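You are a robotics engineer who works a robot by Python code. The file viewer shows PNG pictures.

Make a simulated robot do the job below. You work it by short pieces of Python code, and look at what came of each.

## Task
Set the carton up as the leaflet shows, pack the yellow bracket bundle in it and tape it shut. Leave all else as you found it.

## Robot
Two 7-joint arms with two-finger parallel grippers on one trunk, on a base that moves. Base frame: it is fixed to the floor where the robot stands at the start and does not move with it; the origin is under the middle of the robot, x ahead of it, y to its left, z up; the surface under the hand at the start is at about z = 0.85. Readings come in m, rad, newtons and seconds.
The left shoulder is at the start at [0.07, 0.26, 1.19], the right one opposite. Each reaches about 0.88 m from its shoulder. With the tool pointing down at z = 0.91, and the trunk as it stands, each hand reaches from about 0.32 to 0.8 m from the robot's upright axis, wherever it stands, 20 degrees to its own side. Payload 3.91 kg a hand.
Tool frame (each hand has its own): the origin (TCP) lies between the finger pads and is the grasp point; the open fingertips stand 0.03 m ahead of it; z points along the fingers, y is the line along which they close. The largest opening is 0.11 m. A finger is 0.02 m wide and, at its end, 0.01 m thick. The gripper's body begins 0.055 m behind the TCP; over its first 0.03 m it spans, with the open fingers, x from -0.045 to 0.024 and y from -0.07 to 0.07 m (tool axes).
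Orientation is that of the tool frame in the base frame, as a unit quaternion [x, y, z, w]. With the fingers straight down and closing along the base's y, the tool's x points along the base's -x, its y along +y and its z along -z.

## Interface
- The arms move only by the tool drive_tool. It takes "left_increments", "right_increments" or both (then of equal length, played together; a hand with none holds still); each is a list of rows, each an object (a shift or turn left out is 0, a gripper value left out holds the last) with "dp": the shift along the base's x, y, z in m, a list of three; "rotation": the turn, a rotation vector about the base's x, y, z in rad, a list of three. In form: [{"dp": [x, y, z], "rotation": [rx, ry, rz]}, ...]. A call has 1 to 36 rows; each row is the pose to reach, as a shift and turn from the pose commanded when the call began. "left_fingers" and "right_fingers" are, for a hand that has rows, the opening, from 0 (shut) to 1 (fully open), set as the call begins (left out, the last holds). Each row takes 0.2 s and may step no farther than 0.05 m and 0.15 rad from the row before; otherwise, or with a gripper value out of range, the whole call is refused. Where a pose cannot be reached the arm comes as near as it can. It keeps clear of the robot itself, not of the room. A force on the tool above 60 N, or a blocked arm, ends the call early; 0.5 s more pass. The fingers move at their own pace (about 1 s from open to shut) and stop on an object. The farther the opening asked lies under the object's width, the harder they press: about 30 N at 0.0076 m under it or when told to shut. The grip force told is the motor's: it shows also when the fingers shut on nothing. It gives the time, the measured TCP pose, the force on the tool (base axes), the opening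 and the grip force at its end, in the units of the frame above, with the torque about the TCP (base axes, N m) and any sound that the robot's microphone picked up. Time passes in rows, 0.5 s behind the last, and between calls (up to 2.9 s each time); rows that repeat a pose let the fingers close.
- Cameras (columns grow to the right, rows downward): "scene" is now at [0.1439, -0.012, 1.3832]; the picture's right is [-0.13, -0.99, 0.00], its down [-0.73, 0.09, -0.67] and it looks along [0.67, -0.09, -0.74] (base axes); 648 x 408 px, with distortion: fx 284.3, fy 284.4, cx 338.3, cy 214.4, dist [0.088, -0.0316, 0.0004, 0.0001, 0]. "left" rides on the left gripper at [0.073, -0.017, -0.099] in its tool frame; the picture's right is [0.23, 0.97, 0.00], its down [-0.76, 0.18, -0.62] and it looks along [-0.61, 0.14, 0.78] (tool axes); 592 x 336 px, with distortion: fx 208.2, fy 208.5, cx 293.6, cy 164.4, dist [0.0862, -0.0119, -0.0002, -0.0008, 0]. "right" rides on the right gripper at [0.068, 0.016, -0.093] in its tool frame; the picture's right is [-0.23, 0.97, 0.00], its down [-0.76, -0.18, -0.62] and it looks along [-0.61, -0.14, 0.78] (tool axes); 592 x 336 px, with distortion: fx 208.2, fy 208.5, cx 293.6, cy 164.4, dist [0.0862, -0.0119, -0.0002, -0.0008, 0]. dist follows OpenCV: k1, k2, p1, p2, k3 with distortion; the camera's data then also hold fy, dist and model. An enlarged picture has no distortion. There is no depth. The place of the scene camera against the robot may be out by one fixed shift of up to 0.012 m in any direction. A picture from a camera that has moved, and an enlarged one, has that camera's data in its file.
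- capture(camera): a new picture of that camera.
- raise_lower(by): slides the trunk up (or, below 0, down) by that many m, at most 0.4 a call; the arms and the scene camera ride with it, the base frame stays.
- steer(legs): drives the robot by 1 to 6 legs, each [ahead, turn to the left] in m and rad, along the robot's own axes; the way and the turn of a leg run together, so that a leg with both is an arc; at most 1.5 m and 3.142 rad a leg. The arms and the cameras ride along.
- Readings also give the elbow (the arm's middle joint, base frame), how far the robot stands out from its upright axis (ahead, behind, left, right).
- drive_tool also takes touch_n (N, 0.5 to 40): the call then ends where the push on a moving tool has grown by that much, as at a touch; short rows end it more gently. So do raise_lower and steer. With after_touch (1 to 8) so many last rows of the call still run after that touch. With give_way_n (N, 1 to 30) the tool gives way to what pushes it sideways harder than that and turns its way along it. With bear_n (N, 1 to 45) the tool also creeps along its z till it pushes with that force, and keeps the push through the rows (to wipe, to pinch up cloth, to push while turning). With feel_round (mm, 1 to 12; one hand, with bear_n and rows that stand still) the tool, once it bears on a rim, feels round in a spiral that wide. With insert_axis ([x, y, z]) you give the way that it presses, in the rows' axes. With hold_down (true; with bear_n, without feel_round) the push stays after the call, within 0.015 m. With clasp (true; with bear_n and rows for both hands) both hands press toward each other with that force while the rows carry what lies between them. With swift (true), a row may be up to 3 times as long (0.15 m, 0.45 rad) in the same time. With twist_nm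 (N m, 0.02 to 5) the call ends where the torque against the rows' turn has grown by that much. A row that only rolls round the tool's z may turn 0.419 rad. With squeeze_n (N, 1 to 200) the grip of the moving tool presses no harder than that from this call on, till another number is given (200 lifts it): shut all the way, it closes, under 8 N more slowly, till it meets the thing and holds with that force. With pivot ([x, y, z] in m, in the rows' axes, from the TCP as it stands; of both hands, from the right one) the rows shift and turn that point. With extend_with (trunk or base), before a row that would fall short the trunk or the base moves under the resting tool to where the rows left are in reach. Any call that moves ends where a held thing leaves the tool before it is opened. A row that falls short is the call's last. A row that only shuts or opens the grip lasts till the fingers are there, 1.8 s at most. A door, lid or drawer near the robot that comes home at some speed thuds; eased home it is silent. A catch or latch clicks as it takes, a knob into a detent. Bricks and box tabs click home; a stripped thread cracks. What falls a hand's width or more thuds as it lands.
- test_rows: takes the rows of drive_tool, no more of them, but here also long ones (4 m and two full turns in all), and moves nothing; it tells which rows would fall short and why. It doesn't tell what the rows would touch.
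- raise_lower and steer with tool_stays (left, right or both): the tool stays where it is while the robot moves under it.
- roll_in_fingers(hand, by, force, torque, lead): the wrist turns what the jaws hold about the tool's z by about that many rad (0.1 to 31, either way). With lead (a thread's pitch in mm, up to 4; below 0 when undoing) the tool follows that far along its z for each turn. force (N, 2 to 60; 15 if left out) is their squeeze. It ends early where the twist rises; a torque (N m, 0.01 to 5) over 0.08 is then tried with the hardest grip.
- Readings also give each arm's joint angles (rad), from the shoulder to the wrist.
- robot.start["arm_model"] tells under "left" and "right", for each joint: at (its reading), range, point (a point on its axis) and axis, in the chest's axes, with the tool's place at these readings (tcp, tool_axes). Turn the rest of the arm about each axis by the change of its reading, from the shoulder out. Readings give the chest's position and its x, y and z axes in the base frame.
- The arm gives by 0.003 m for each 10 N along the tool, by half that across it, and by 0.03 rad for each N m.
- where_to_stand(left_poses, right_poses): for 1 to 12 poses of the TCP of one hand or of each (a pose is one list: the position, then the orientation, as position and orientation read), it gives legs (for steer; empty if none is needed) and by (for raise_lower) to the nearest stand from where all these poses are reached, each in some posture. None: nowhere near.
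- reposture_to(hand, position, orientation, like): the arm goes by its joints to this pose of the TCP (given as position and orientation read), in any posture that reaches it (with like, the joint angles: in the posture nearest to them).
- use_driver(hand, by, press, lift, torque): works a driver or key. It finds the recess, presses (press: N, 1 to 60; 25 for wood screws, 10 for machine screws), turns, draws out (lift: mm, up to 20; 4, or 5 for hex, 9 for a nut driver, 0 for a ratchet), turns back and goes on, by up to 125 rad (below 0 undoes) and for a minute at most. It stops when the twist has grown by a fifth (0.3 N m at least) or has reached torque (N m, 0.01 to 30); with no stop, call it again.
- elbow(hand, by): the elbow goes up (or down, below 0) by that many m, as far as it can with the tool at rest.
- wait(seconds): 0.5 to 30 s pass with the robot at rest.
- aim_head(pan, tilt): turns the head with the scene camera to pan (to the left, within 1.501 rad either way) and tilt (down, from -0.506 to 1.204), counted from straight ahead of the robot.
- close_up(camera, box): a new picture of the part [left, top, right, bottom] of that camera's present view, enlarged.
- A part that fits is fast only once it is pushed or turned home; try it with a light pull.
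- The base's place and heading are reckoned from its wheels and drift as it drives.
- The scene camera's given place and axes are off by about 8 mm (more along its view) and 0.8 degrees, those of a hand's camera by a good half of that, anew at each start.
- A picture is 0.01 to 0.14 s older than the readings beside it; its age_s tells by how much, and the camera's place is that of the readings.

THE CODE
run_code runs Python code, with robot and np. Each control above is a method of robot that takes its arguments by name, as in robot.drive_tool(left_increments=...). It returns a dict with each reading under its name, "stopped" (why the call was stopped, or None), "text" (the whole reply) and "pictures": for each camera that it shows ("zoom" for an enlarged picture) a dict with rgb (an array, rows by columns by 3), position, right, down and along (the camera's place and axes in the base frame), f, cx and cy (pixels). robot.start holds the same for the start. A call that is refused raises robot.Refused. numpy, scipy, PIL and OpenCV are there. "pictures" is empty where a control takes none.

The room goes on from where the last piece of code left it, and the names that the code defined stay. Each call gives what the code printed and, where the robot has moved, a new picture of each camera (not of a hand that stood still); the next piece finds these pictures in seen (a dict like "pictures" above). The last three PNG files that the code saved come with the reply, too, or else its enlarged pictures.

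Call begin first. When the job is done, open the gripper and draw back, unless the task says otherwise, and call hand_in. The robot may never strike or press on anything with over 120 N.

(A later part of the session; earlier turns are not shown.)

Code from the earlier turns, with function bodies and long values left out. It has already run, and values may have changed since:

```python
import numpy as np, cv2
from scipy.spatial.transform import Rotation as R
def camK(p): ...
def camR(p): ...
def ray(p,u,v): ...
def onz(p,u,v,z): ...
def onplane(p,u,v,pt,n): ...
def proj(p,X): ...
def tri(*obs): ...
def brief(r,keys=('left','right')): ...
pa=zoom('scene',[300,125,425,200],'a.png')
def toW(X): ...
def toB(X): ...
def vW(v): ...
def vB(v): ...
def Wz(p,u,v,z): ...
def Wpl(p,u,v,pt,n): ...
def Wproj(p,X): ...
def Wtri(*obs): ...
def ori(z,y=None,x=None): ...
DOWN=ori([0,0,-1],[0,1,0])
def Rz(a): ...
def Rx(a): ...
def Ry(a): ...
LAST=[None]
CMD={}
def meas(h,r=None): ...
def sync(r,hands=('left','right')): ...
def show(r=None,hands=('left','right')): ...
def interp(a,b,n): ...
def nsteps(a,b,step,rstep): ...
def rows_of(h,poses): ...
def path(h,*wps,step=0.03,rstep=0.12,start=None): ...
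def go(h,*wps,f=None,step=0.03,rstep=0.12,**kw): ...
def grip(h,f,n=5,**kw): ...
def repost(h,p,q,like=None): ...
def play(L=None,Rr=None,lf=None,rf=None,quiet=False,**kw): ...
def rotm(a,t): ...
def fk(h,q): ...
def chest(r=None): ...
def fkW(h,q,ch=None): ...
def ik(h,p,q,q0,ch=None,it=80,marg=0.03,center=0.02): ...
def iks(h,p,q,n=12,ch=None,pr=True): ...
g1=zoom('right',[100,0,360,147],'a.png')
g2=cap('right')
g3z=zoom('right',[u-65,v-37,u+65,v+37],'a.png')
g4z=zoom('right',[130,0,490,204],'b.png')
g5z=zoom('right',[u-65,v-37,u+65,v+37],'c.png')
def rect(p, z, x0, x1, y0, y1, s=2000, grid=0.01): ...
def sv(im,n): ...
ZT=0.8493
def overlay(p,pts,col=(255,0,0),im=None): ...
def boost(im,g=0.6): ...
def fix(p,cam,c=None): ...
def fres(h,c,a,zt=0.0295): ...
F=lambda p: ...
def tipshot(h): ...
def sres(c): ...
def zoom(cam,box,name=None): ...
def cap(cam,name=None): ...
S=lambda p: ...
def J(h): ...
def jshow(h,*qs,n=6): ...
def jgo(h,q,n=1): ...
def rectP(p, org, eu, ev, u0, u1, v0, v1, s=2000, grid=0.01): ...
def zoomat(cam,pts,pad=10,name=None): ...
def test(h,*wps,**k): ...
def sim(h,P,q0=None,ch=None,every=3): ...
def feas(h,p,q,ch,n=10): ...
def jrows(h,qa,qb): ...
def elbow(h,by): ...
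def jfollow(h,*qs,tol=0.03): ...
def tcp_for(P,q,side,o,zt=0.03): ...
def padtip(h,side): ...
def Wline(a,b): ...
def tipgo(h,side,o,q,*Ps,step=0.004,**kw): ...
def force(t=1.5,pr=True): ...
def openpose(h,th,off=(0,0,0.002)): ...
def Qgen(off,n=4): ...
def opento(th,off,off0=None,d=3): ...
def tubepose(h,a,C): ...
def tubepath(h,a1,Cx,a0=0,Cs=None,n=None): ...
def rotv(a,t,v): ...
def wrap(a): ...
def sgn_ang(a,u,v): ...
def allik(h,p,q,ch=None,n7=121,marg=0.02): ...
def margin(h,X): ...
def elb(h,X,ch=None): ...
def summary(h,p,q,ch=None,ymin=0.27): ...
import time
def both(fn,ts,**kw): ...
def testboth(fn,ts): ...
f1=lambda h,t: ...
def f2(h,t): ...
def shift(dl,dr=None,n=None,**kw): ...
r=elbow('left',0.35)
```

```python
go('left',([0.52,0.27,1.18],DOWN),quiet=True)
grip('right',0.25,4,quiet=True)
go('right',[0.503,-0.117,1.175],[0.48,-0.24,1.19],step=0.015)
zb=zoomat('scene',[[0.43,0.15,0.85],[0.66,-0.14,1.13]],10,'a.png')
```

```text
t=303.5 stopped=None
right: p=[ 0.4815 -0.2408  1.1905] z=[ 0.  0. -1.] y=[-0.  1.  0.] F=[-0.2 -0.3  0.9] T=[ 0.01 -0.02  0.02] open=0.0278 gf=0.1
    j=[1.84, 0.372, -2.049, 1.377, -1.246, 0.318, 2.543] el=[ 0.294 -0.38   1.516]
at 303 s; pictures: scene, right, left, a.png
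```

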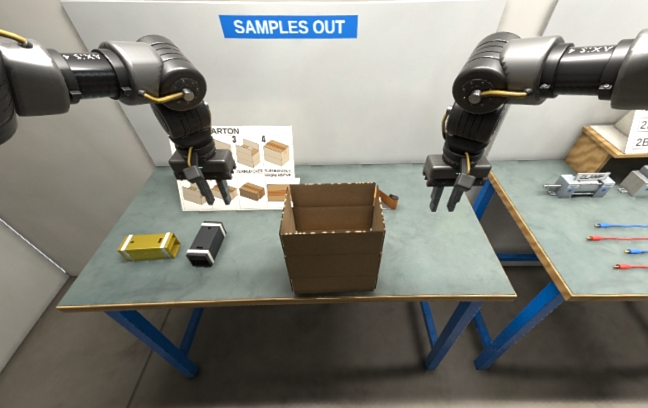

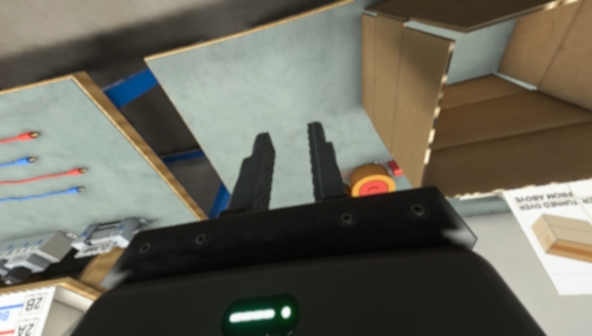

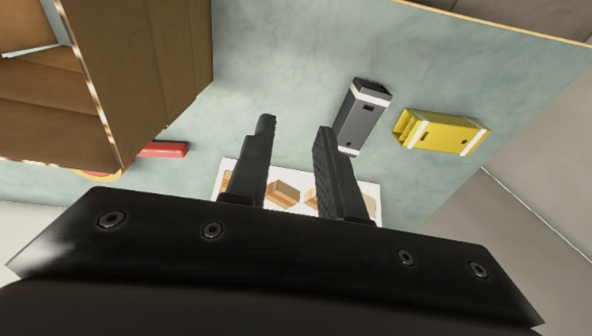

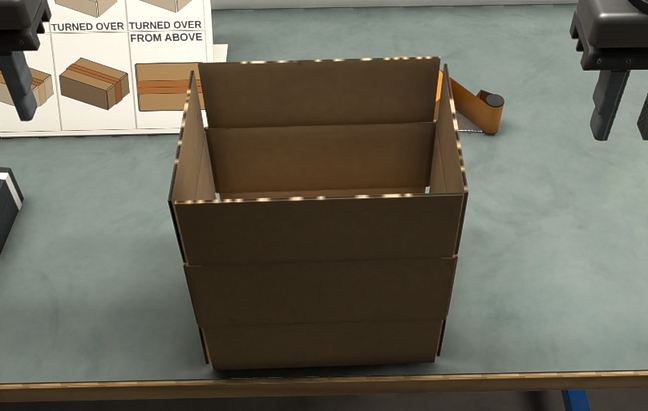

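```python
nb1=Wz(zb,213,370,ZT);nb2=Wz(zb,435,361,ZT);print('near bottom',nb1,nb2)
xn=(nb1[0]+nb2[0])/2
for n,uv in dict(topL=(175,204),topR=(462,195),crL=(185,266),crR=(457,257),lowL=(200,328),lowR=(445,320)).items(): print(n,Wpl(zb,*uv,[xn,0,0],[1,0,0]))
for n,uv in dict(nl=(175,202),nr=(462,193),fl=(199,62),fr=(439,57)).items(): print(n,Wz(zb,*uv,1.122))
for n,uv in dict(ln=(169,201),lf=(192,70),rn=(467,191),rf=(446,64)).items(): print(n,Wz(zb,*uv,1.118))
for n,uv in dict(fl=(208,127),fr=(434,121)).items(): print(n,Wz(zb,*uv,1.037))
pr=cap('right');pl=cap('left')
print(Wtri((zb,467,191),(pr,455,41)),Wtri((zb,169,201),(pl,58,0)))
print('table edge',Wz(zb,0,384,ZT),Wz(zb,648,371,ZT))
```

```text
near bottom [0.4443 0.1209 0.8493] [ 0.4516 -0.1141  0.8493]
topL [0.448  0.1228 1.1157]
topR [ 0.448  -0.1118  1.1231]
crL [0.448  0.1263 1.0299]
crR [ 0.448  -0.1167  1.0387]
lowL [0.448  0.1256 0.9261]
lowR [ 0.448  -0.116   0.9354]
nl [0.4448 0.1215 1.122 ]
nr [ 0.4511 -0.1123  1.122 ]
fl [0.6213 0.1207 1.122 ]
fr [ 0.6254 -0.1114  1.122 ]
ln [0.4493 0.1275 1.118 ]
lf [0.6143 0.1272 1.118 ]
rn [ 0.4567 -0.1175  1.118 ]
rf [ 0.6196 -0.1179  1.118 ]
fl [0.6187 0.1216 1.037 ]
fr [ 0.6242 -0.1138  1.037 ]
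(array([ 0.4554, -0.1173,  1.1192]), array([0.0002, 0.0002])) (array([0.4811, 0.1279, 1.1008]), array([0.0144, 0.0144]))
table edge [0.4313 0.3412 0.8493] [ 0.4369 -0.3369  0.8493]
at 303 s; pictures: none, as the robot has not moved
```

```python
BX=dict(cx=0.536,yl=0.1255,yr=-0.1165,zh=1.033)
qFL=Rx(-20)*Rz(-90)*DOWN;qFR=Rx(20)*Rz(90)*DOWN
print(qFL.as_matrix()[:,2],qFR.as_matrix()[:,2])
def foldpose(h,b,r=0.058,off=0.0115):
    s=1 if h=='left' else -1;yh=BX['yl'] if s>0 else BX['yr'];br=np.radians(b)
    T=np.array([BX['cx']-0.003*s,yh-s*r*np.sin(br)+s*off*np.cos(br),BX['zh']+r*np.cos(br)+off*np.sin(br)])
    q=qFL if s>0 else qFR
    return (T-q.apply([0,0,0.03]),q)
for h in CMD:
    for b in (-15,60,120): print(h,b,np.round(foldpose(h,b)[0],3),summary(h,*foldpose(h,b)))
L=path('left',([0.52,0.24,1.17],qFL),foldpose('left',-15)[0]+[0,0.02,0.0],foldpose('left',-15))
Rr=path('right',([0.52,-0.23,1.17],qFR),foldpose('right',-15)[0]+[0,-0.02,0.0],foldpose('right',-15))
r=play(L=L,Rr=Rr,lf=0,rf=0)
```

```text
[-0.     -0.342  -0.9397] [-0.      0.342  -0.9397]
left -15 [0.533 0.162 1.114]  N: ez[-0.06,0.06] best m=0.51 ez=0.01 j=[ 1.6  0.4 -2.1  1.1 -0.9  0.5  0.9]
left 60 [0.533 0.091 1.1  ]  N: ez[-0.08,0.04] best m=0.56 ez=-0.01 j=[ 1.6  0.2 -2.   1.  -0.9  0.4  1. ] F: ez[-0.24,-0.20] best m=0.08 ez=-0.24 j=[ 0.8 -0.3  0.2  1.2 -0.  -1.9 -1.5]
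left 120 [0.533 0.08  1.042]  N: ez[-0.20,-0.00] best m=0.55 ez=-0.05 j=[ 1.5  0.1 -2.   0.9 -0.9  0.4  0.9] F: ez[-0.25,-0.18] best m=0.23 ez=-0.21 j=[ 0.9 -0.2  0.4  0.7 -1.2 -1.6 -0.4]
right -15 [ 0.539 -0.153  1.114]  N: ez[-0.06,0.05] best m=0.51 ez=0.01 j=[ 1.6  0.2 -2.1  1.  -0.9  0.5  0.9] F: ez[-0.22,-0.21] best m=0.04 ez=-0.22 j=[ 0.8 -0.2  0.2  1.1  0.  -2.  -1.6]
right 60 [ 0.539 -0.082  1.1  ]  N: ez[-0.14,0.03] best m=0.49 ez=-0.02 j=[ 1.6  0.1 -2.   0.9 -1.   0.5  0.9] F: ez[-0.22,-0.12] best m=0.17 ez=-0.17 j=[ 1.  -0.2  0.5  0.7 -1.3 -1.8 -0.4]
right 120 [ 0.539 -0.071  1.042]  N: ez[-0.20,-0.02] best m=0.41 ez=-0.05 j=[ 1.5  0.  -2.1  0.8 -0.8  0.5  0.9] F: ez[-0.23,-0.18] best m=0.19 ez=-0.20 j=[ 0.9 -0.2  0.3  0.7 -1.  -1.6 -0.6]
t=307.6 stopped=None
left: p=[0.5341 0.1634 1.1136] z=[-0.   -0.34 -0.94] y=[ 1.    0.   -0.01] F=[-0.2 -0.1  0.5] T=[ 0.02 -0.   -0.03] open=0.0 gf=21.6
    j=[1.669, 0.333, -2.126, 1.14, -0.831, 0.506, 0.988] el=[0.323 0.351 1.451]
right: p=[ 0.5402 -0.1538  1.115 ] z=[ 0.    0.34 -0.94] y=[-1.  0. -0.] F=[-0.5  0.4  0.1] T=[-0.04 -0.01  0.01] open=0.0 gf=20.7
    j=[1.662, 0.227, -2.161, 1.026, -0.808, 0.571, 0.977] el=[ 0.314 -0.329  1.446]
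at 308 s; pictures: scene, right, left
```

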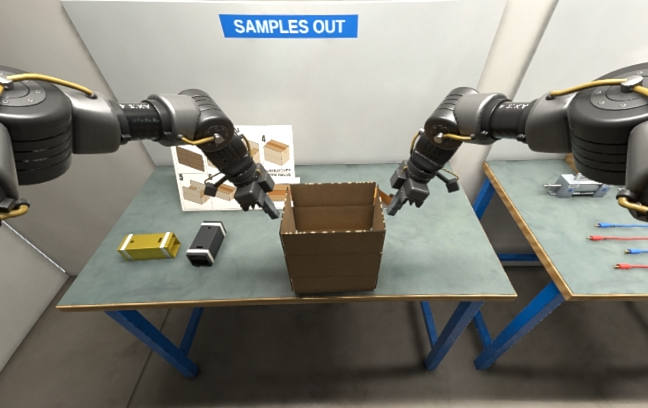

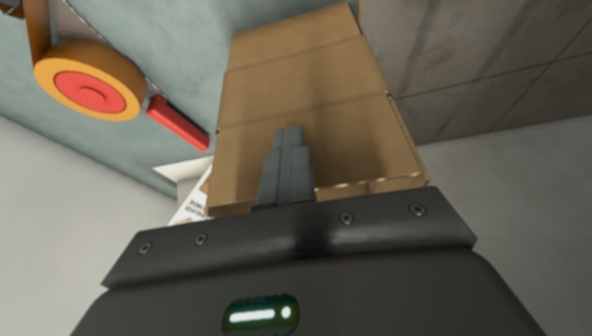

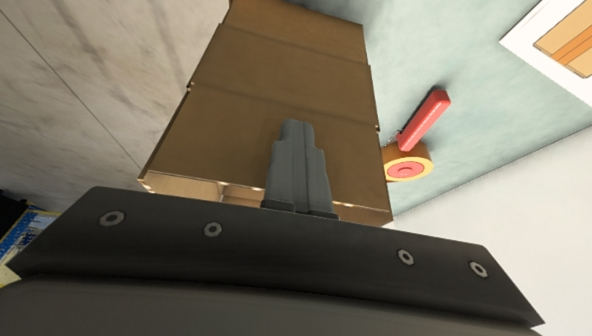

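```python
both(foldpose,np.arange(-10,46,5),quiet=True);force()
cap('scene','a.png')
both(foldpose,np.arange(50,91,5),quiet=True);force()
```

```text
left F=[-0.1   4.59  0.4 ] T=[0.064 0.031 0.   ] o=0.0 | right F=[-0.02 -4.42  0.54] T=[-0.06   0.023  0.   ] o=0.0
left F=[0.05 2.73 3.72] T=[0.045 0.025 0.   ] o=0.0 | right F=[-0.01 -2.63  3.85] T=[-0.076 -0.024 -0.01 ] o=0.0
at 316 s; pictures: scene, right, left, a.png
```

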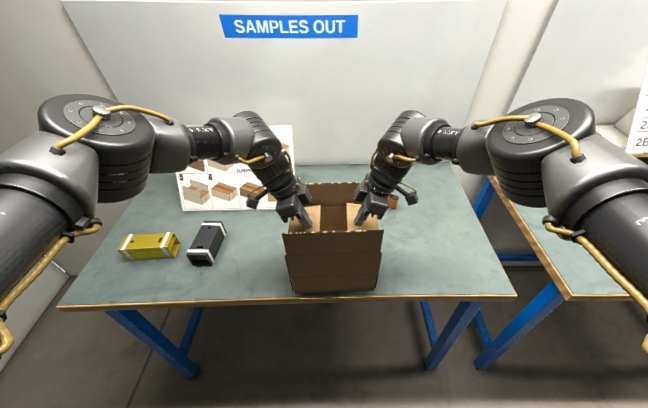

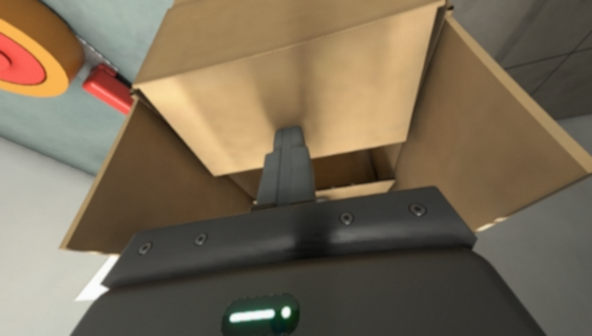

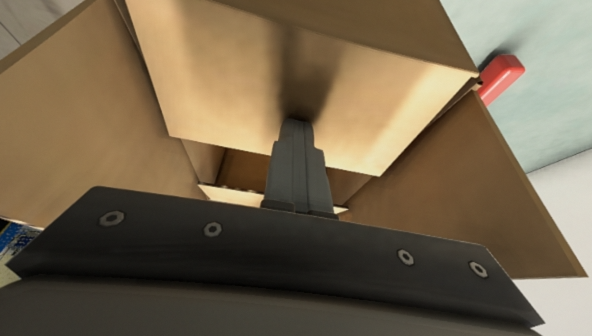

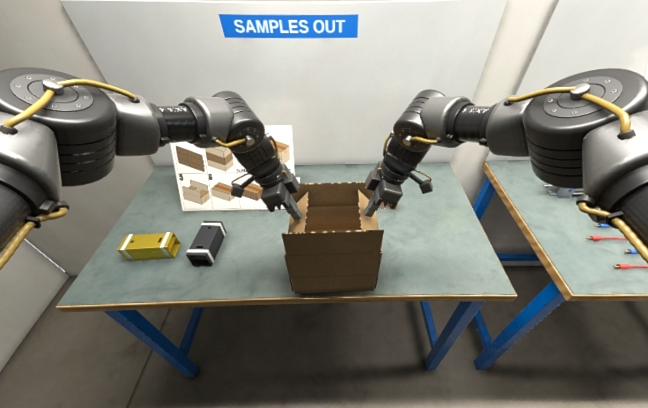

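```python
force(5);force(10);force(3)
for b in (82,74,66,58,50):
    both(foldpose,[b+4,b],quiet=True);print(b,end=' ');o=force(2)
zb=zoomat('scene',[[0.43,0.15,0.95],[0.66,-0.14,1.13]],10,'a.png')
```

```text
left F=[0.14 2.45 3.21] T=[ 0.088 -0.045 -0.02 ] o=0.0 | right F=[-0.01 -2.1   3.02] T=[-0.06   0.023  0.01 ] o=0.0
left F=[0.16 2.23 2.64] T=[ 0.085 -0.004 -0.04 ] o=0.0 | right F=[ 0.04 -2.06  2.66] T=[-0.032  0.    -0.02 ] o=0.0
left F=[0.08 2.19 2.43] T=[ 0.073  0.002 -0.01 ] o=0.0 | right F=[ 0.09 -1.97  2.59] T=[-0.051 -0.006 -0.01 ] o=0.0
82 left F=[-0.26 -0.4   1.63] T=[ 0.     0.032 -0.02 ] o=0.0 | right F=[0.01 0.4  1.95] T=[0.035 0.022 0.   ] o=0.0
74 left F=[0.09 0.44 0.58] T=[-0.022  0.003 -0.03 ] o=0.0 | right F=[ 0.02 -0.81  0.59] T=[-0.003 -0.022  0.02 ] o=0.0
66 left F=[0.03 0.03 0.  ] T=[-0.003 -0.022 -0.05 ] o=0.0 | right F=[-0.08  0.1   0.07] T=[0.016 0.016 0.01 ] o=0.0
58 left F=[-0.08  0.28  0.17] T=[ 0.003 -0.01   0.05 ] o=0.0 | right F=[-0.02  0.17 -0.04] T=[ 0.01   0.035 -0.02 ] o=0.0
50 left F=[-0.16  0.03 -0.13] T=[ 0.009 -0.029  0.04 ] o=0.0 | right F=[0.14 0.03 0.05] T=[ 0.022 -0.003  0.01 ] o=0.0
at 348 s; pictures: scene, right, left, a.png
```

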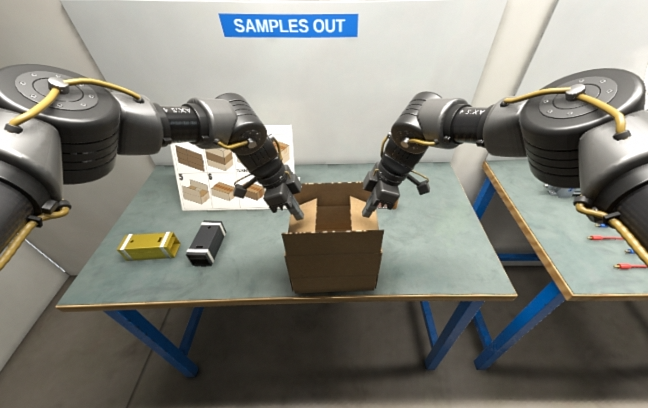

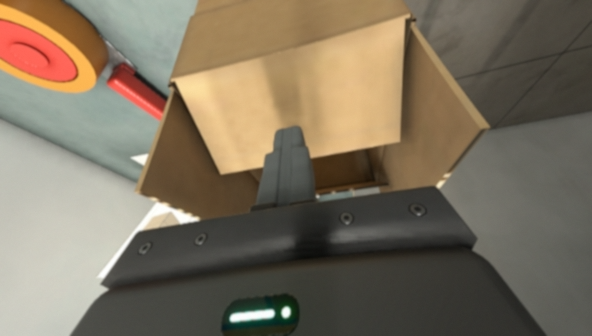

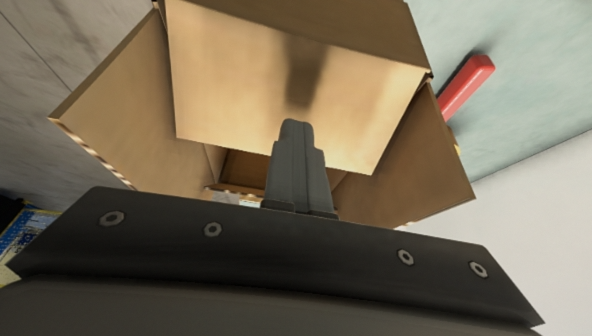

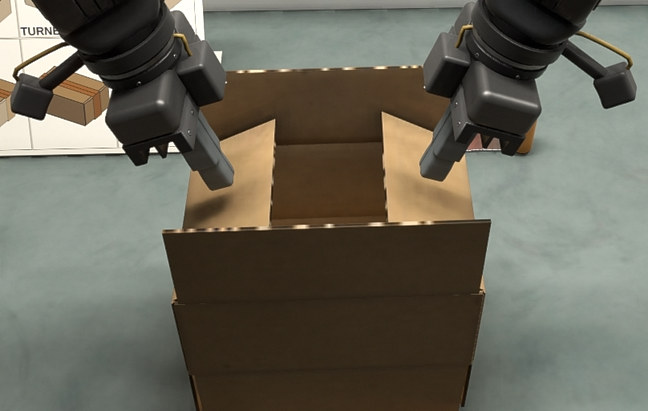

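```python
both(foldpose,np.arange(55,119,4.5),quiet=True);force(8);force(2)
cap('scene','a.png')
both(foldpose,np.arange(114,60,-5),quiet=True)
L=path('left',[0.52,0.14,1.17],[0.50,0.24,1.19]);Rr=path('right',[0.52,-0.13,1.17],[0.50,-0.23,1.19])
play(L=L,Rr=Rr,quiet=True)
zb=zoomat('scene',[[0.43,0.15,0.85],[0.66,-0.14,1.13]],10,'b.png')
```

```text
left F=[0.34 0.32 3.34] T=[-0.013  0.006  0.01 ] o=0.0 | right F=[ 0.13 -0.59  3.62] T=[0.013 0.025 0.03 ] o=0.0
left F=[0.29 0.27 2.85] T=[-0.003 -0.022 -0.01 ] o=0.0 | right F=[ 0.15 -0.47  2.96] T=[-0.038 -0.012  0.02 ] o=0.0
at 366 s; pictures: scene, right, left, a.png, b.png
```

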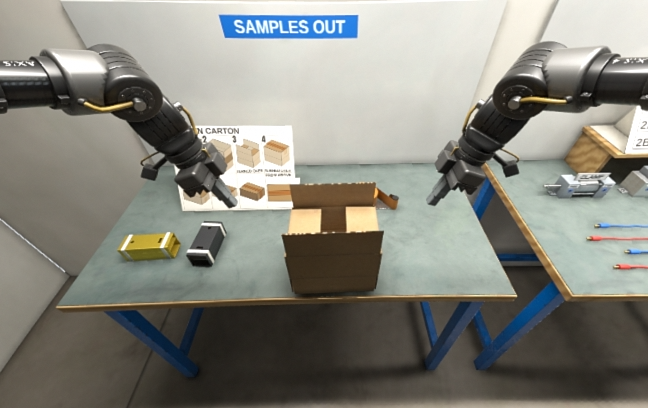

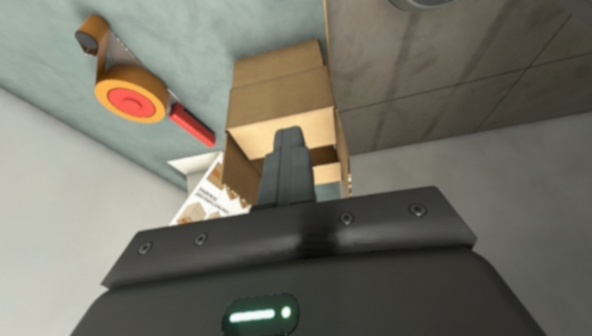

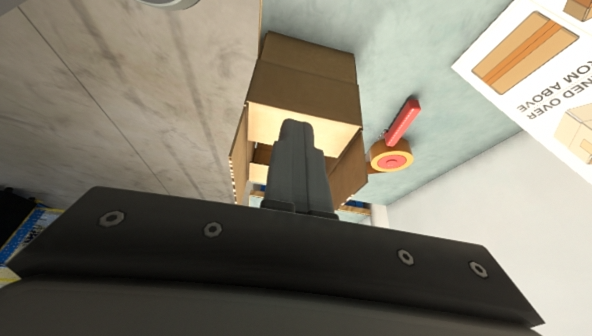

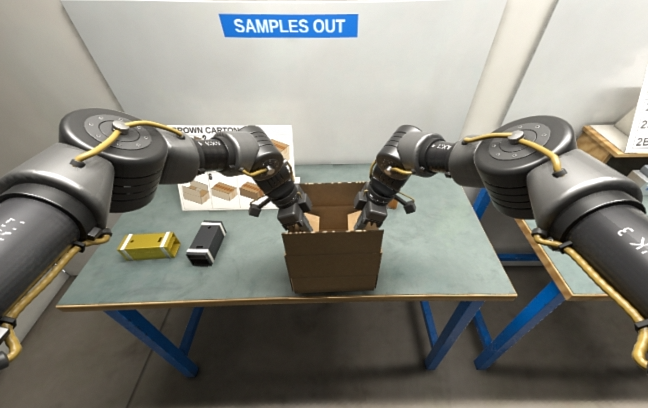

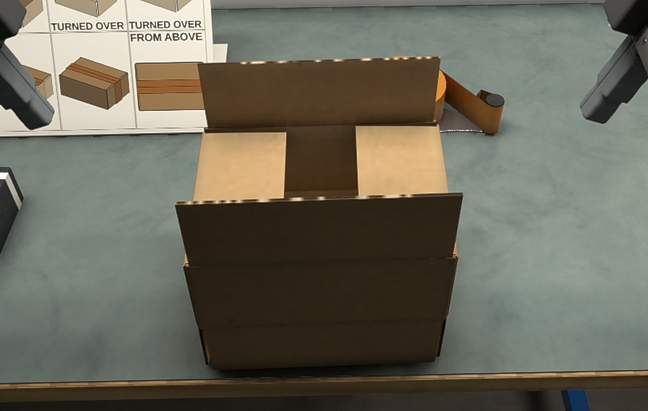

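```python
F=lambda p:fix(p,'right')
print('roller top',Wtri((F(g1),521,113),(F(g3z),320,256),(F(g4z),569,119),(F(g5z),276,262)))
print('blade tip top',Wtri((F(g1),480,72),(F(g3z),219,157),(F(g4z),532,85),(F(g5z),221,130)))
print('hub top',Wtri((F(g1),277,85),(F(g4z),353,94),(F(g2),219,129)))
print('plate corner',Wtri((F(g1),236,236),(F(g4z),271,209)))
sv(np.vstack([rect(F(g4z),0.893,0.75,0.91,-0.26,0.09,3000),rect(F(g1),0.893,0.75,0.91,-0.26,0.09,3000)]),'a.png')
sv(rectP(S(pa),[0.779,0,0],[0.19,-0.982,0],[0,0,1],-0.09,0.25,0.83,0.93,3000),'b.png')
```

```text
roller top (array([ 0.7979, -0.2206,  0.9031]), array([0.0015, 0.0006, 0.0007, 0.0015]))
blade tip top (array([ 0.8209, -0.2041,  0.9019]), array([0.0009, 0.0005, 0.0003, 0.0012]))
hub top (array([ 0.8382, -0.1058,  0.9049]), array([0.001 , 0.0008, 0.0011]))
plate corner (array([ 0.7827, -0.0405,  0.8534]), array([0.0003, 0.0003]))
at 366 s; pictures: a.png, b.png
```

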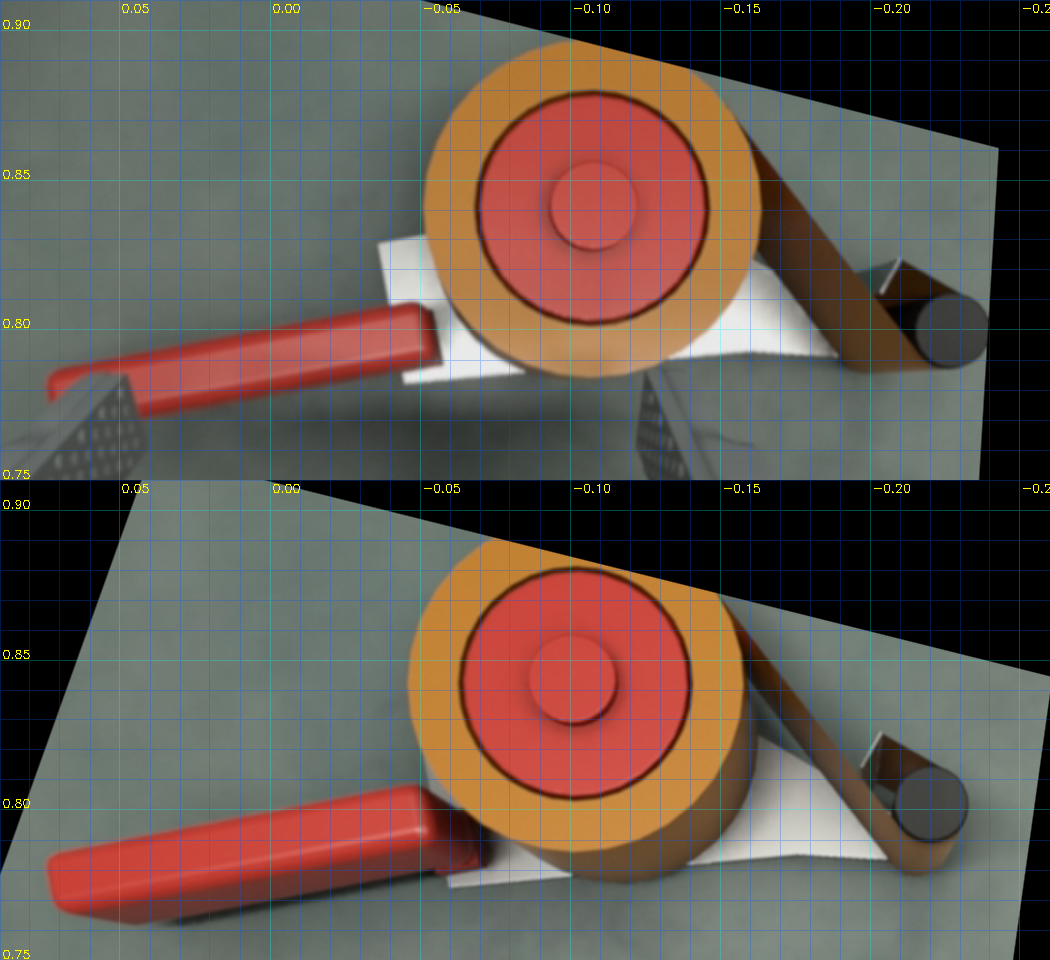

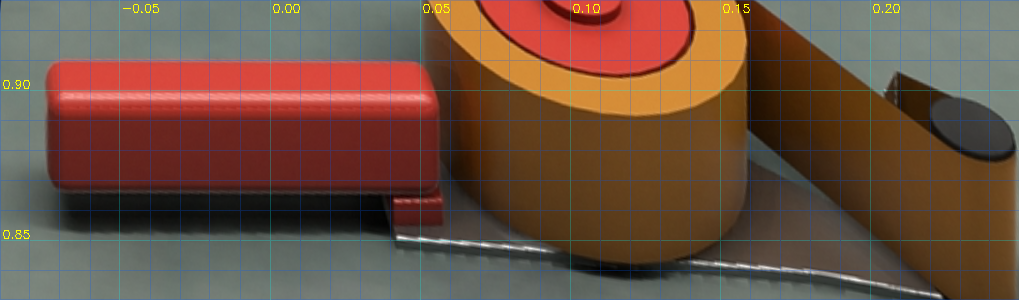

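```python
GO=np.array([0.798,-0.2206,0.8775]);Ga=np.array([0.172,-0.985,0]);Ga/=np.linalg.norm(Ga);Gb=np.array([-Ga[1],Ga[0],0])
def gunR(a,b): return R.from_matrix(np.stack([b,a,np.cross(b,a)],1))   # gun axes: x=b, y=a, z=w
GR0=gunR(Ga,Gb)
def grasp_in_gun(kap,ag,sx=-1,wg=-0.008):
    k=np.radians(kap);z=np.array([0,np.sin(k),np.cos(k)]);x=sx*np.array([0,np.cos(k),-np.sin(k)])
    return np.array([0.029,ag,wg]),ori(z,x=x)
def leanR(lam):
    l=np.radians(lam);return gunR(np.array([0,-np.sin(l),-np.cos(l)]),np.array([0,-np.cos(l),np.sin(l)]))
def tool_of(O_,GR,G): return (np.array(O_)+GR.apply(G[0]),GR*G[1])
top=1.04
for kap,ag in ((0,-0.18),(30,-0.195),(45,-0.205)):
    G=grasp_in_gun(kap,ag)
    print('kappa',kap,'pick',summary('left',*tool_of(GO,GR0,G),ch=(np.array([0.06,0,1.25]),np.eye(3))))
    for D,zc,yo in ((0.60,1.425,0.0),(0.60,1.33,0.0)):
        ch=(np.array([0.56-D,-yo,zc]),np.eye(3));print(' D',D,zc,yo)
        for nm,y,z,lam in (('s0',-0.135,top-0.055,-12),('s1',-0.12,top+0.012,-5),('m',0.0,top+0.012,25),('e0',0.125,top+0.012,58),('e1',0.135,top-0.055,58),('cut',0.15,top-0.065,20)):
            print('   ',nm,summary('left',*tool_of([0.56,y,z],leanR(lam),G),ch=ch))
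```

```text
kappa 0 pick none
 D 0.6 1.425 0.0
    s0 none
    s1  F: ez[-0.08,-0.07] best m=0.09 ez=-0.07 j=[ 1.4 -0.3 -2.   1.4 -0.1 -1.7 -1.1]
    m  N: ez[-0.31,-0.31] best m=0.02 ez=-0.31 j=[ 0.6  0.1 -1.2  1.9  1.4 -0.7 -3. ] F: ez[-0.14,0.04] best m=0.18 ez=0.02 j=[ 1.7  0.1 -2.4  2.   0.  -1.8 -0.4]
    e0  N: ez[-0.38,-0.21] best m=0.50 ez=-0.30 j=[ 0.3  0.6 -0.9  2.   0.8 -0.6 -1.8] F: ez[-0.03,-0.01] best m=0.10 ez=-0.03 j=[ 1.6  0.4 -2.4  2.  -1.3 -1.9  1.4]
    e1  N: ez[-0.38,-0.22] best m=0.67 ez=-0.32 j=[ 0.2  0.6 -0.8  1.8  0.8 -0.4 -1.7] F: ez[-0.09,-0.06] best m=0.08 ez=-0.08 j=[ 1.4 -0.3  2.4  1.8  1.2 -1.9  0.5]
    cut  N: ez[-0.37,-0.29] best m=0.35 ez=-0.31 j=[ 0.5  0.5 -1.2  1.9  1.1 -0.6 -2.6] F: ez[-0.10,-0.02] best m=0.15 ez=-0.03 j=[ 1.6  0.3 -2.4  1.9 -0.8 -1.9  0.4]
 D 0.6 1.33 0.0
    s0 none
    s1  F: ez[-0.06,-0.02] best m=0.15 ez=-0.03 j=[ 1.5 -0.2 -1.8  1.5 -0.1 -1.8 -1.3]
    m  N: ez[-0.31,-0.31] best m=0.17 ez=-0.31 j=[ 0.5 -0.2 -0.8  2.   1.2 -0.7  2.8] F: ez[-0.14,0.10] best m=0.21 ez=0.04 j=[ 1.7  0.2 -2.1  2.1  0.  -1.8 -0.7]
    e0  N: ez[-0.36,-0.18] best m=0.31 ez=-0.25 j=[ 0.6  0.7 -1.   2.2  1.  -0.9 -1.9] F: ez[0.03,0.09] best m=0.18 ez=0.03 j=[ 1.7  0.6 -2.2  2.2 -1.3 -1.8  1.2]
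    e1  N: ez[-0.37,-0.18] best m=0.44 ez=-0.26 j=[ 0.5  0.7 -1.1  2.1  1.  -0.7 -1.8] F: ez[-0.01,0.03] best m=0.12 ez=-0.01 j=[ 1.6  0.5 -2.3  2.1 -1.3 -1.9  1.4]
    cut  N: ez[-0.34,-0.30] best m=0.07 ez=-0.30 j=[ 0.5  0.4 -1.   2.1  1.2 -0.8 -2.9] F: ez[-0.08,0.07] best m=0.23 ez=0.04 j=[ 1.8  0.4 -2.3  2.2 -0.6 -1.8  0.1]
kappa 30 pick none
 D 0.6 1.425 0.0
    s0 none
    s1  F: ez[-0.15,-0.13] best m=0.13 ez=-0.15 j=[ 1.1 -0.3 -1.4  1.4  0.1 -1.7 -1.9]
    m  N: ez[-0.29,0.18] best m=0.46 ez=-0.28 j=[ 0.6  0.1 -0.5  2.1 -1.  -1.5 -1.3]
    e0  N: ez[-0.35,-0.01] best m=0.51 ez=-0.33 j=[ 0.2  0.4  0.2  2.  -0.9 -0.6 -1.2]
    e1  N: ez[-0.36,-0.06] best m=0.64 ez=-0.34 j=[ 0.1  0.4  0.1  1.9 -0.7 -0.4 -1.4] F: ez[-0.06,-0.06] best m=0.04 ez=-0.06 j=[ 1.5 -0.4  2.5  1.9 -0.7 -1.8  2.3]
    cut  N: ez[-0.36,0.05] best m=0.41 ez=-0.36 j=[ 0.3  0.1 -0.   2.1 -0.6 -1.2 -2.2]
 D 0.6 1.33 0.0
    s0 none
    s1  F: ez[-0.12,-0.07] best m=0.08 ez=-0.10 j=[ 1.2 -0.3 -1.3  1.4  0.3 -1.8 -2.2]
    m  N: ez[0.10,0.25] best m=0.41 ez=0.20 j=[ 2.2  0.2 -2.1  2.1 -1.  -0.8  0.6] F: ez[-0.27,-0.11] best m=0.29 ez=-0.26 j=[ 0.7 -0.  -0.6  2.1 -0.  -1.7 -2.2]
    e0  N: ez[-0.28,0.12] best m=0.36 ez=-0.23 j=[ 0.5  0.8 -0.2  2.1 -0.8 -0.6 -0.7]
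    e1  N: ez[-0.33,-0.02] best m=0.47 ez=-0.31 j=[ 0.3  0.5  0.1  2.  -0.9 -0.5 -1.1]
    cut  N: ez[-0.05,0.17] best m=0.31 ez=0.02 j=[ 1.6  0.7 -1.7  2.2 -1.  -1.  -0.1] F: ez[-0.31,-0.27] best m=0.07 ez=-0.27 j=[ 0.7  0.3 -0.8  2.2  1.3 -1.6  2.9]
kappa 45 pick none
 D 0.6 1.425 0.0
    s0 none
    s1  F: ez[-0.16,-0.15] best m=0.02 ez=-0.16 j=[ 1.1 -0.4 -1.1  1.3  0.2 -1.8 -2.3]
    m  N: ez[-0.04,0.20] best m=0.50 ez=0.09 j=[ 1.8  0.4 -1.9  2.  -0.9 -0.7  0.1] F: ez[-0.30,-0.28] best m=0.24 ez=-0.30 j=[ 0.5 -0.2 -0.4  2.   0.2 -1.7 -2.7]
    e0  N: ez[-0.29,0.02] best m=0.60 ez=-0.22 j=[ 0.4  0.9 -0.3  1.9 -0.8 -0.2 -0.9]
    e1  N: ez[-0.32,-0.02] best m=0.73 ez=-0.25 j=[ 0.3  0.8 -0.3  1.8 -0.7 -0.1 -1.1]
    cut  N: ez[-0.16,0.10] best m=0.46 ez=-0.08 j=[ 1.3  0.8 -1.4  2.1 -1.  -0.8 -0.5] F: ez[-0.33,-0.31] best m=0.31 ez=-0.33 j=[ 0.4 -0.1 -0.2  2.1  0.9 -1.7  2.7]
 D 0.6 1.33 0.0
    s0 none
    s1 none
    m  N: ez[0.07,0.27] best m=0.50 ez=0.17 j=[ 2.1  0.4 -1.9  2.  -1.  -0.5  0.2] F: ez[-0.24,-0.23] best m=0.05 ez=-0.24 j=[ 0.8 -0.3 -0.2  2.   0.  -2.  -2.6]
    e0  N: ez[-0.23,0.17] best m=0.50 ez=-0.15 j=[ 0.7  1.  -0.5  2.  -0.8 -0.2 -0.6]
    e1  N: ez[-0.27,0.11] best m=0.57 ez=-0.18 j=[ 0.5  1.  -0.4  1.9 -0.7 -0.2 -0.8]
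    cut  N: ez[0.01,0.19] best m=0.39 ez=0.08 j=[ 1.9  0.7 -1.8  2.1 -0.9 -0.6 -0.1] F: ez[-0.27,-0.27] best m=0.02 ez=-0.27 j=[ 0.7  0.2 -0.5  2.1  1.  -2.   3. ]
at 366 s; pictures: none, as the robot has not moved
```

```python
def gunpose(s,z,lam,t,C,top,n=0.0):
    t=np.array([t[0],t[1],0.]);l=np.radians(lam);up=np.array([0,0,1.])
    a=-np.sin(l)*t-np.cos(l)*up;b=-np.cos(l)*t+np.sin(l)*up
    return np.array([C[0],C[1],top])+s*t+z*up+n*np.cross(t,up),gunR(a,b)
def bestN(h,p,q,ch):
    X=allik(h,p,q,ch,n7=61)
    if not len(X): return -1,None
    X=X[np.abs(X[:,5])<1.4]
    if not len(X): return -1,None
    mg=np.minimum(margin(h,X),X[:,3]-0.45);s=1 if h=='left' else -1
    for i in np.argsort(-mg):
        e=fk(h,X[i])[2][3]
        if s*e[1]>0.27 or e[0]>0.25: return mg[i],e[2]
    return -1,None
KEY=((-0.135,-0.055,-10),(-0.12,0.012,-5),(-0.02,0.012,15),(0.125,0.012,55),(0.135,-0.055,55),(0.15,-0.065,20))
res=[];t0=time.time()
for h,gs in (('right',(0,25,50,75)),('left',(0,30,60))):
  for g in gs:
    gr=np.radians(g);t=(-np.cos(gr),np.sin(gr)) if h=='right' else (np.cos(gr),np.sin(gr))
    for kap,ag in ((0,-0.18),(30,-0.195),(50,-0.205)):
      for sx in (-1,1):
        G=grasp_in_gun(kap,ag,sx)
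        for D in (0.45,0.53,0.61):
          for yo in ((-0.15,-0.05,0.05) if h=='right' else (0.15,0.05,-0.05)):
            for zc in (1.425,1.3):
                ch=(np.array([0,0,zc]),np.eye(3));ms=[];es=[]
                for k in (KEY[0],KEY[3],KEY[1],KEY[4],KEY[2],KEY[5]):
                    m_,e_=bestN(h,*tool_of(*gunpose(*k,t,(D,yo),1.04),G),ch);ms.append(m_);es.append(e_)
                    if m_<0.05: break
                if min(ms)>=0.05: res.append((min(ms),h,g,kap,sx,D,yo,zc,np.round(ms,2),np.round(es,2)))
res.sort(key=lambda r:-r[0]);print(len(res),time.time()-t0)
for r_ in res[:40]: print(round(r_[0],2),*r_[1:])
```

```text
42 15.038334608078003
0.46 left 60 0 1 0.61 0.05 1.425 [0.46 0.96 0.5  0.76 0.55 0.97] [-0.32 -0.22 -0.3  -0.25 -0.16 -0.2 ]
0.43 right 50 0 1 0.61 -0.05 1.425 [0.87 0.43 0.95 0.48 0.58 0.6 ] [-0.22 -0.3  -0.23 -0.33 -0.12 -0.31]
0.35 left 60 0 1 0.61 0.15 1.425 [0.51 0.82 0.35 0.58 0.48 1.02] [-0.34 -0.19 -0.32 -0.22 -0.35 -0.22]
0.34 right 50 0 1 0.61 -0.15 1.425 [0.76 0.34 1.03 0.53 0.57 0.43] [-0.19 -0.32 -0.19 -0.32 -0.34 -0.28]
0.33 right 25 0 1 0.53 0.05 1.425 [0.67 0.33 0.92 0.5  0.59 0.43] [-0.19 -0.26 -0.12 -0.33 -0.31 -0.24]
0.31 right 50 0 1 0.61 -0.05 1.3 [0.98 0.31 0.83 0.4  0.44 0.35] [-0.21 -0.3  -0.2  -0.31 -0.28 -0.26]
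0.29 left 60 0 1 0.61 0.05 1.3 [0.36 0.92 0.29 1.03 0.39 0.76] [-0.29 -0.21 -0.28 -0.23 -0.01 -0.28]
0.24 right 25 0 1 0.61 0.05 1.3 [0.42 0.24 0.7  0.33 0.73 0.37] [-0.09 -0.06 -0.06 -0.24 -0.17 -0.06]
0.24 right 25 0 1 0.45 0.05 1.425 [0.98 0.24 0.79 0.42 0.34 0.29] [-0.18 -0.33 -0.27 -0.37 -0.34 -0.35]
0.24 left 30 0 1 0.53 -0.05 1.425 [0.45 0.56 0.3  0.24 0.53 0.84] [-0.3  -0.17 -0.24 -0.19 -0.32 -0.2 ]
0.22 left 60 0 -1 0.61 0.05 1.3 [0.22 0.92 0.22 1.03 0.39 0.76] [-0.31 -0.22 -0.3  -0.12  0.03 -0.29]
0.21 right 50 0 1 0.61 0.05 1.425 [0.88 0.22 0.96 0.21 0.7  0.39] [-0.21 -0.31 -0.14 -0.31 -0.16 -0.31]
0.21 left 60 0 1 0.61 -0.05 1.425 [0.21 1.01 0.27 0.82 0.68 0.95] [-0.28 -0.2  -0.24 -0.27 -0.22 -0.22]
0.21 right 50 0 -1 0.61 0.05 1.425 [0.88 0.22 0.96 0.21 0.62 0.22] [-0.22 -0.3  -0.15 -0.3  -0.14 -0.2 ]
0.19 left 60 0 -1 0.61 -0.05 1.425 [0.19 1.01 0.21 0.82 0.67 0.96] [-0.24 -0.21 -0.2  -0.28 -0.23 -0.21]
0.18 right 75 0 1 0.61 -0.15 1.425 [0.81 0.18 0.61 0.26 0.44 0.38] [-0.19 -0.31 -0.11 -0.32 -0.24 -0.33]
0.18 left 60 0 1 0.61 0.15 1.3 [0.26 1.01 0.18 0.89 0.33 0.85] [-0.26 -0.17 -0.3  -0.16 -0.29 -0.25]
0.16 left 60 50 -1 0.61 0.05 1.3 [0.16 0.37 0.32 0.24 0.61 0.66] [ 0.19  0.03  0.22 -0.01  0.19  0.06]
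0.16 left 60 0 1 0.61 -0.05 1.3 [0.16 0.86 0.21 0.96 0.54 0.75] [-0.21 -0.24 -0.02 -0.19  0.01 -0.1 ]
0.16 left 60 30 -1 0.61 0.05 1.3 [0.16 0.81 0.33 0.71 0.49 0.86] [ 0.14 -0.01  0.21 -0.04  0.1  -0.03]
0.16 left 60 0 1 0.53 -0.05 1.425 [0.16 0.75 0.19 0.93 0.46 0.7 ] [-0.31 -0.17 -0.31 -0.23 -0.29 -0.21]
0.15 left 30 0 1 0.45 -0.05 1.425 [0.32 0.99 0.15 0.78 0.3  0.89] [-0.37 -0.19 -0.32 -0.22 -0.11 -0.19]
0.14 left 60 0 1 0.53 0.15 1.425 [0.33 0.94 0.14 0.94 0.23 0.78] [-0.37 -0.27 -0.36 -0.23 -0.14 -0.14]
0.14 left 60 30 -1 0.61 -0.05 1.425 [0.17 0.79 0.14 0.6  0.66 0.95] [-0.15 -0.09 -0.01 -0.13 -0.09 -0.15]
0.13 left 60 30 1 0.61 -0.05 1.425 [0.16 0.78 0.13 0.6  0.66 0.95] [-0.15 -0.11  0.   -0.13 -0.07 -0.14]
0.13 right 50 0 -1 0.61 0.05 1.3 [0.95 0.13 0.82 0.16 0.55 0.22] [-0.11 -0.22 -0.18 -0.28  0.   -0.32]
0.13 right 50 0 1 0.61 0.05 1.3 [0.96 0.13 0.82 0.16 0.55 0.35] [-0.1  -0.23 -0.19 -0.26  0.02 -0.22]
0.13 left 60 30 -1 0.61 0.05 1.425 [0.13 0.66 0.25 0.44 0.53 0.97] [ 0.02 -0.08  0.11 -0.12 -0.11 -0.13]
0.13 left 30 0 1 0.53 0.05 1.425 [0.26 0.52 0.13 0.15 0.46 0.83] [-0.31 -0.16 -0.32 -0.18 -0.32 -0.19]
0.12 right 25 0 1 0.53 -0.05 1.425 [0.67 0.12 0.98 0.31 0.52 0.28] [-0.17 -0.33 -0.13 -0.31 -0.3  -0.2 ]
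0.12 right 25 0 -1 0.53 0.05 1.425 [0.67 0.32 0.92 0.5  0.58 0.12] [-0.18 -0.33 -0.13 -0.32 -0.13 -0.2 ]
0.12 right 25 0 -1 0.61 0.05 1.3 [0.42 0.12 0.7  0.32 0.73 0.37] [-0.1  -0.29 -0.05 -0.3  -0.15 -0.1 ]
0.12 right 75 0 -1 0.61 -0.15 1.425 [0.82 0.3  0.61 0.2  0.14 0.12] [-0.17 -0.33 -0.13 -0.32 -0.13 -0.32]
0.12 left 30 0 -1 0.53 -0.05 1.425 [0.12 0.56 0.22 0.24 0.54 0.84] [-0.26 -0.17 -0.29 -0.19 -0.33 -0.2 ]
0.11 left 60 0 -1 0.61 -0.05 1.3 [0.11 0.86 0.21 0.97 0.54 0.75] [-0.28 -0.06 -0.03 -0.14 -0.   -0.11]
0.11 right 75 0 1 0.61 -0.15 1.3 [0.6  0.15 0.47 0.11 0.28 0.18] [-0.32 -0.3  -0.29 -0.3  -0.04 -0.3 ]
0.09 left 60 50 -1 0.53 0.05 1.3 [0.09 0.81 0.24 0.78 0.41 0.66] [ 0.19  0.02  0.25 -0.01  0.2   0.09]
0.08 right 50 0 -1 0.53 0.05 1.425 [0.87 0.15 0.65 0.08 0.3  0.12] [-0.18 -0.3  -0.15 -0.29 -0.13 -0.33]
0.07 right 50 0 -1 0.45 -0.15 1.425 [0.72 0.1  0.48 0.3  0.07 0.13] [-0.11 -0.35 -0.3  -0.35 -0.29 -0.36]
0.07 right 50 0 -1 0.61 -0.05 1.425 [0.87 0.47 0.96 0.43 0.58 0.07] [-0.21 -0.33 -0.12 -0.32 -0.14 -0.19]
at 366 s; pictures: none, as the robot has not moved
```

```python
qKL=Rx(-40)*Rz(-90)*DOWN;qKR=Rx(40)*Rz(90)*DOWN
def clasp_pose(h,ywall,x,z,q):
    s=1 if h=='left' else -1
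    corner=q.apply([-0.01,0,0.03])
    return (np.array([x,ywall,z])-corner,q)
print(qKL.apply([-0.01,0,0.03]),qKR.apply([-0.01,0,0.03]))
pl=clasp_pose('left',0.1265+0.012,0.533,0.995,qKL);pr=clasp_pose('right',-0.1175-0.012,0.539,0.995,qKR)
print(summary('left',*pl),summary('right',*pr))
r=play(L=path('left',(pl[0]+[0,0.04,0.05],qKL),pl),Rr=path('right',(pr[0]+[0,-0.04,0.05],qKR),pr),lf=0.7,rf=0.7)
shift(np.array([0,-0.009,0]),np.array([0,0.009,0]),quiet=True);force()
for k in range(8):
    shift(np.array([0,-0.001,0]),np.array([0,0.001,0]),quiet=True);o=force(1)
    if o['left'][0][1]>4: break
print(meas('left')[0]+qKL.apply([-0.01,0,0.03]),meas('right')[0]+qKR.apply([-0.01,0,0.03]))
```

```text
[-0.     -0.0269 -0.0166] [-0.      0.0269 -0.0166]
 N: ez[-0.22,-0.06] best m=0.73 ez=-0.11 j=[ 1.3  0.4 -1.8  0.8 -0.7  0.6  0.6] F: ez[-0.24,-0.17] best m=0.33 ez=-0.23 j=[ 0.9 -0.1  0.9  0.6 -1.1 -1.7 -0.9]  N: ez[-0.21,-0.08] best m=0.63 ez=-0.11 j=[ 1.3  0.3 -1.9  0.7 -0.7  0.7  0.6] F: ez[-0.23,-0.18] best m=0.31 ez=-0.22 j=[ 0.9 -0.1  0.8  0.5 -0.9 -1.6 -1.1]
t=368.7 stopped=None
left: p=[0.5352 0.1676 1.0111] z=[-0.01 -0.64 -0.77] y=[ 1.    0.   -0.01] F=[-0.3 -0.1  0.2] T=[ 0.02  0.03 -0.01] open=0.0767 gf=0.1
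    j=[1.342, 0.391, -2.005, 0.873, -0.548, 0.7, 0.808] el=[0.307 0.371 1.337]
right: p=[ 0.542  -0.1579  1.0106] z=[ 0.01  0.64 -0.77] y=[-1.    0.01 -0.  ] F=[ 0.1 -0.5  0.5] T=[-0.02 -0.01  0.03] open=0.0768 gf=0.0
    j=[1.333, 0.269, -2.03, 0.717, -0.553, 0.777, 0.789] el=[ 0.303 -0.342  1.329]
left F=[-0.04 -0.02  0.01] T=[-0.01  -0.035  0.02 ] o=0.0767 | right F=[ 0.22 -0.08  0.11] T=[ 0.003 -0.01   0.03 ] o=0.0768
left F=[-0.05 -0.05  0.13] T=[ 0.022 -0.003 -0.01 ] o=0.0767 | right F=[ 0.05 -0.17  0.14] T=[-0.01  -0.003 -0.01 ] o=0.0768
left F=[-0.24  0.11  0.25] T=[ 0.025 -0.013 -0.02 ] o=0.0767 | right F=[-0.16  0.    0.14] T=[-0.003  0.01   0.02 ] o=0.0768
left F=[0.15 0.61 0.12] T=[ 0.044 -0.007  0.01 ] o=0.0767 | right F=[ 0.13 -0.42  0.06] T=[-0.013 -0.025  0.01 ] o=0.0768
left F=[-0.09  3.19 -0.31] T=[ 0.035  0.022 -0.07 ] o=0.0767 | right F=[-0.07 -2.99  0.01] T=[-0.073 -0.002  0.08 ] o=0.0768
left F=[-0.18  5.24 -0.45] T=[ 0.095  0.031 -0.14 ] o=0.0767 | right F=[ 0.2  -5.14 -0.28] T=[-0.107  0.039  0.11 ] o=0.0768
[0.5341 0.128  0.995 ] [ 0.54   -0.1189  0.9946]
at 380 s; pictures: scene, right, left
```

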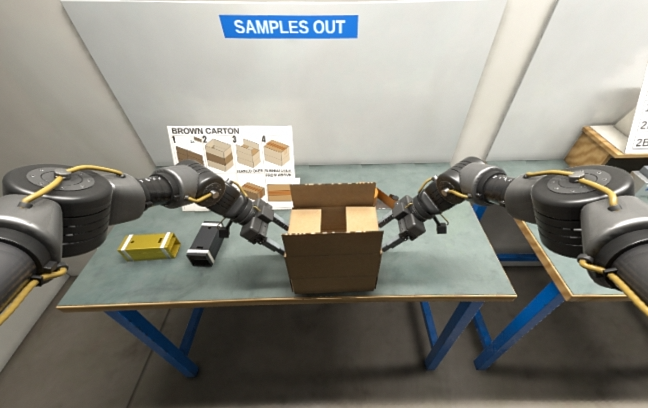

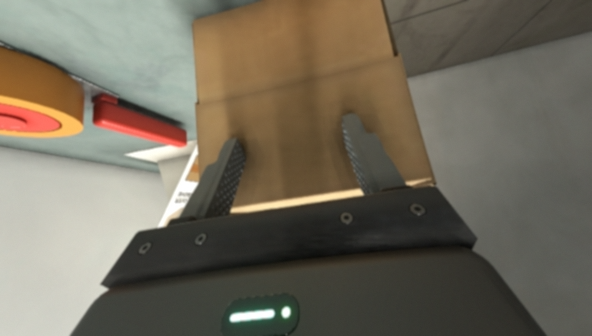

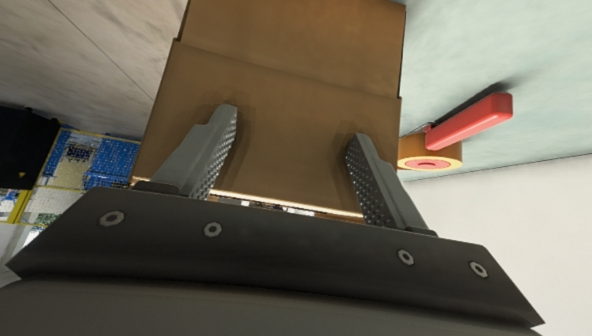

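```python
shift(np.array([0,-0.0007,0]),np.array([0,0.0007,0]),quiet=True)
shift(np.array([0.0025,0,0.008]),np.array([-0.0025,0,0.008]),n=6,quiet=True);force()
m0={h:meas(h) for h in CMD}
r=robot.steer(legs=[[0.045,0]]);LAST[0]=r;show()
d=(meas('left')[0]+meas('right')[0]-m0['left'][0]-m0['right'][0])/2;d[2]=0;print(d)
for h in CMD: CMD[h]=(CMD[h][0]+d,CMD[h][1])
shift(np.array([0,0,-0.0075]),n=6,quiet=True);force()
print(meas('left')[0]+qKL.apply([-0.01,0,0.03]),meas('right')[0]+qKR.apply([-0.01,0,0.03]))
shift(np.array([0,0.02,0]),np.array([0,-0.02,0]),quiet=True)
play(L=path('left',[0.57,0.21,1.10],[0.52,0.24,1.19]),Rr=path('right',[0.57,-0.20,1.10],[0.52,-0.23,1.19]),lf=0,rf=0,quiet=True)
zb=zoomat('scene',[[0.47,0.15,0.85],[0.70,-0.14,1.13]],10,'a.png')
```

```text
left F=[-0.21  5.78 -0.1 ] T=[ 0.111  0.015 -0.16 ] o=0.0767 | right F=[-0.14 -5.96 -0.22] T=[-0.082  0.026  0.08 ] o=0.0768
t=384.5 stopped=None
left: p=[0.5971 0.1538 1.0136] z=[-0.01 -0.63 -0.77] y=[ 1.   -0.   -0.02] F=[-0.3  7.8 -0.3] T=[ 0.14 -0.01 -0.04] open=0.0767 gf=0.0
    j=[1.36, 0.384, -1.99, 0.901, -0.567, 0.67, 0.82] el=[0.355 0.369 1.343]
right: p=[ 0.5959 -0.1473  1.0134] z=[-0.01  0.64 -0.77] y=[-1.    0.    0.01] F=[ 0.1 -6.8 -0.6] T=[-0.14 -0.01  0.07] open=0.0768 gf=0.1
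    j=[1.354, 0.29, -1.995, 0.812, -0.579, 0.703, 0.803] el=[ 0.346 -0.35   1.338]
[ 0.06   -0.0019  0.    ]
left F=[0.07 7.3  0.1 ] T=[ 0.139  0.024 -0.12 ] o=0.0767 | right F=[ 0.06 -7.26  0.01] T=[-0.105 -0.034  0.12 ] o=0.0767
[0.5807 0.1277 0.997 ] [ 0.5829 -0.1189  0.9982]
at 391 s; pictures: scene, right, left, a.png
```

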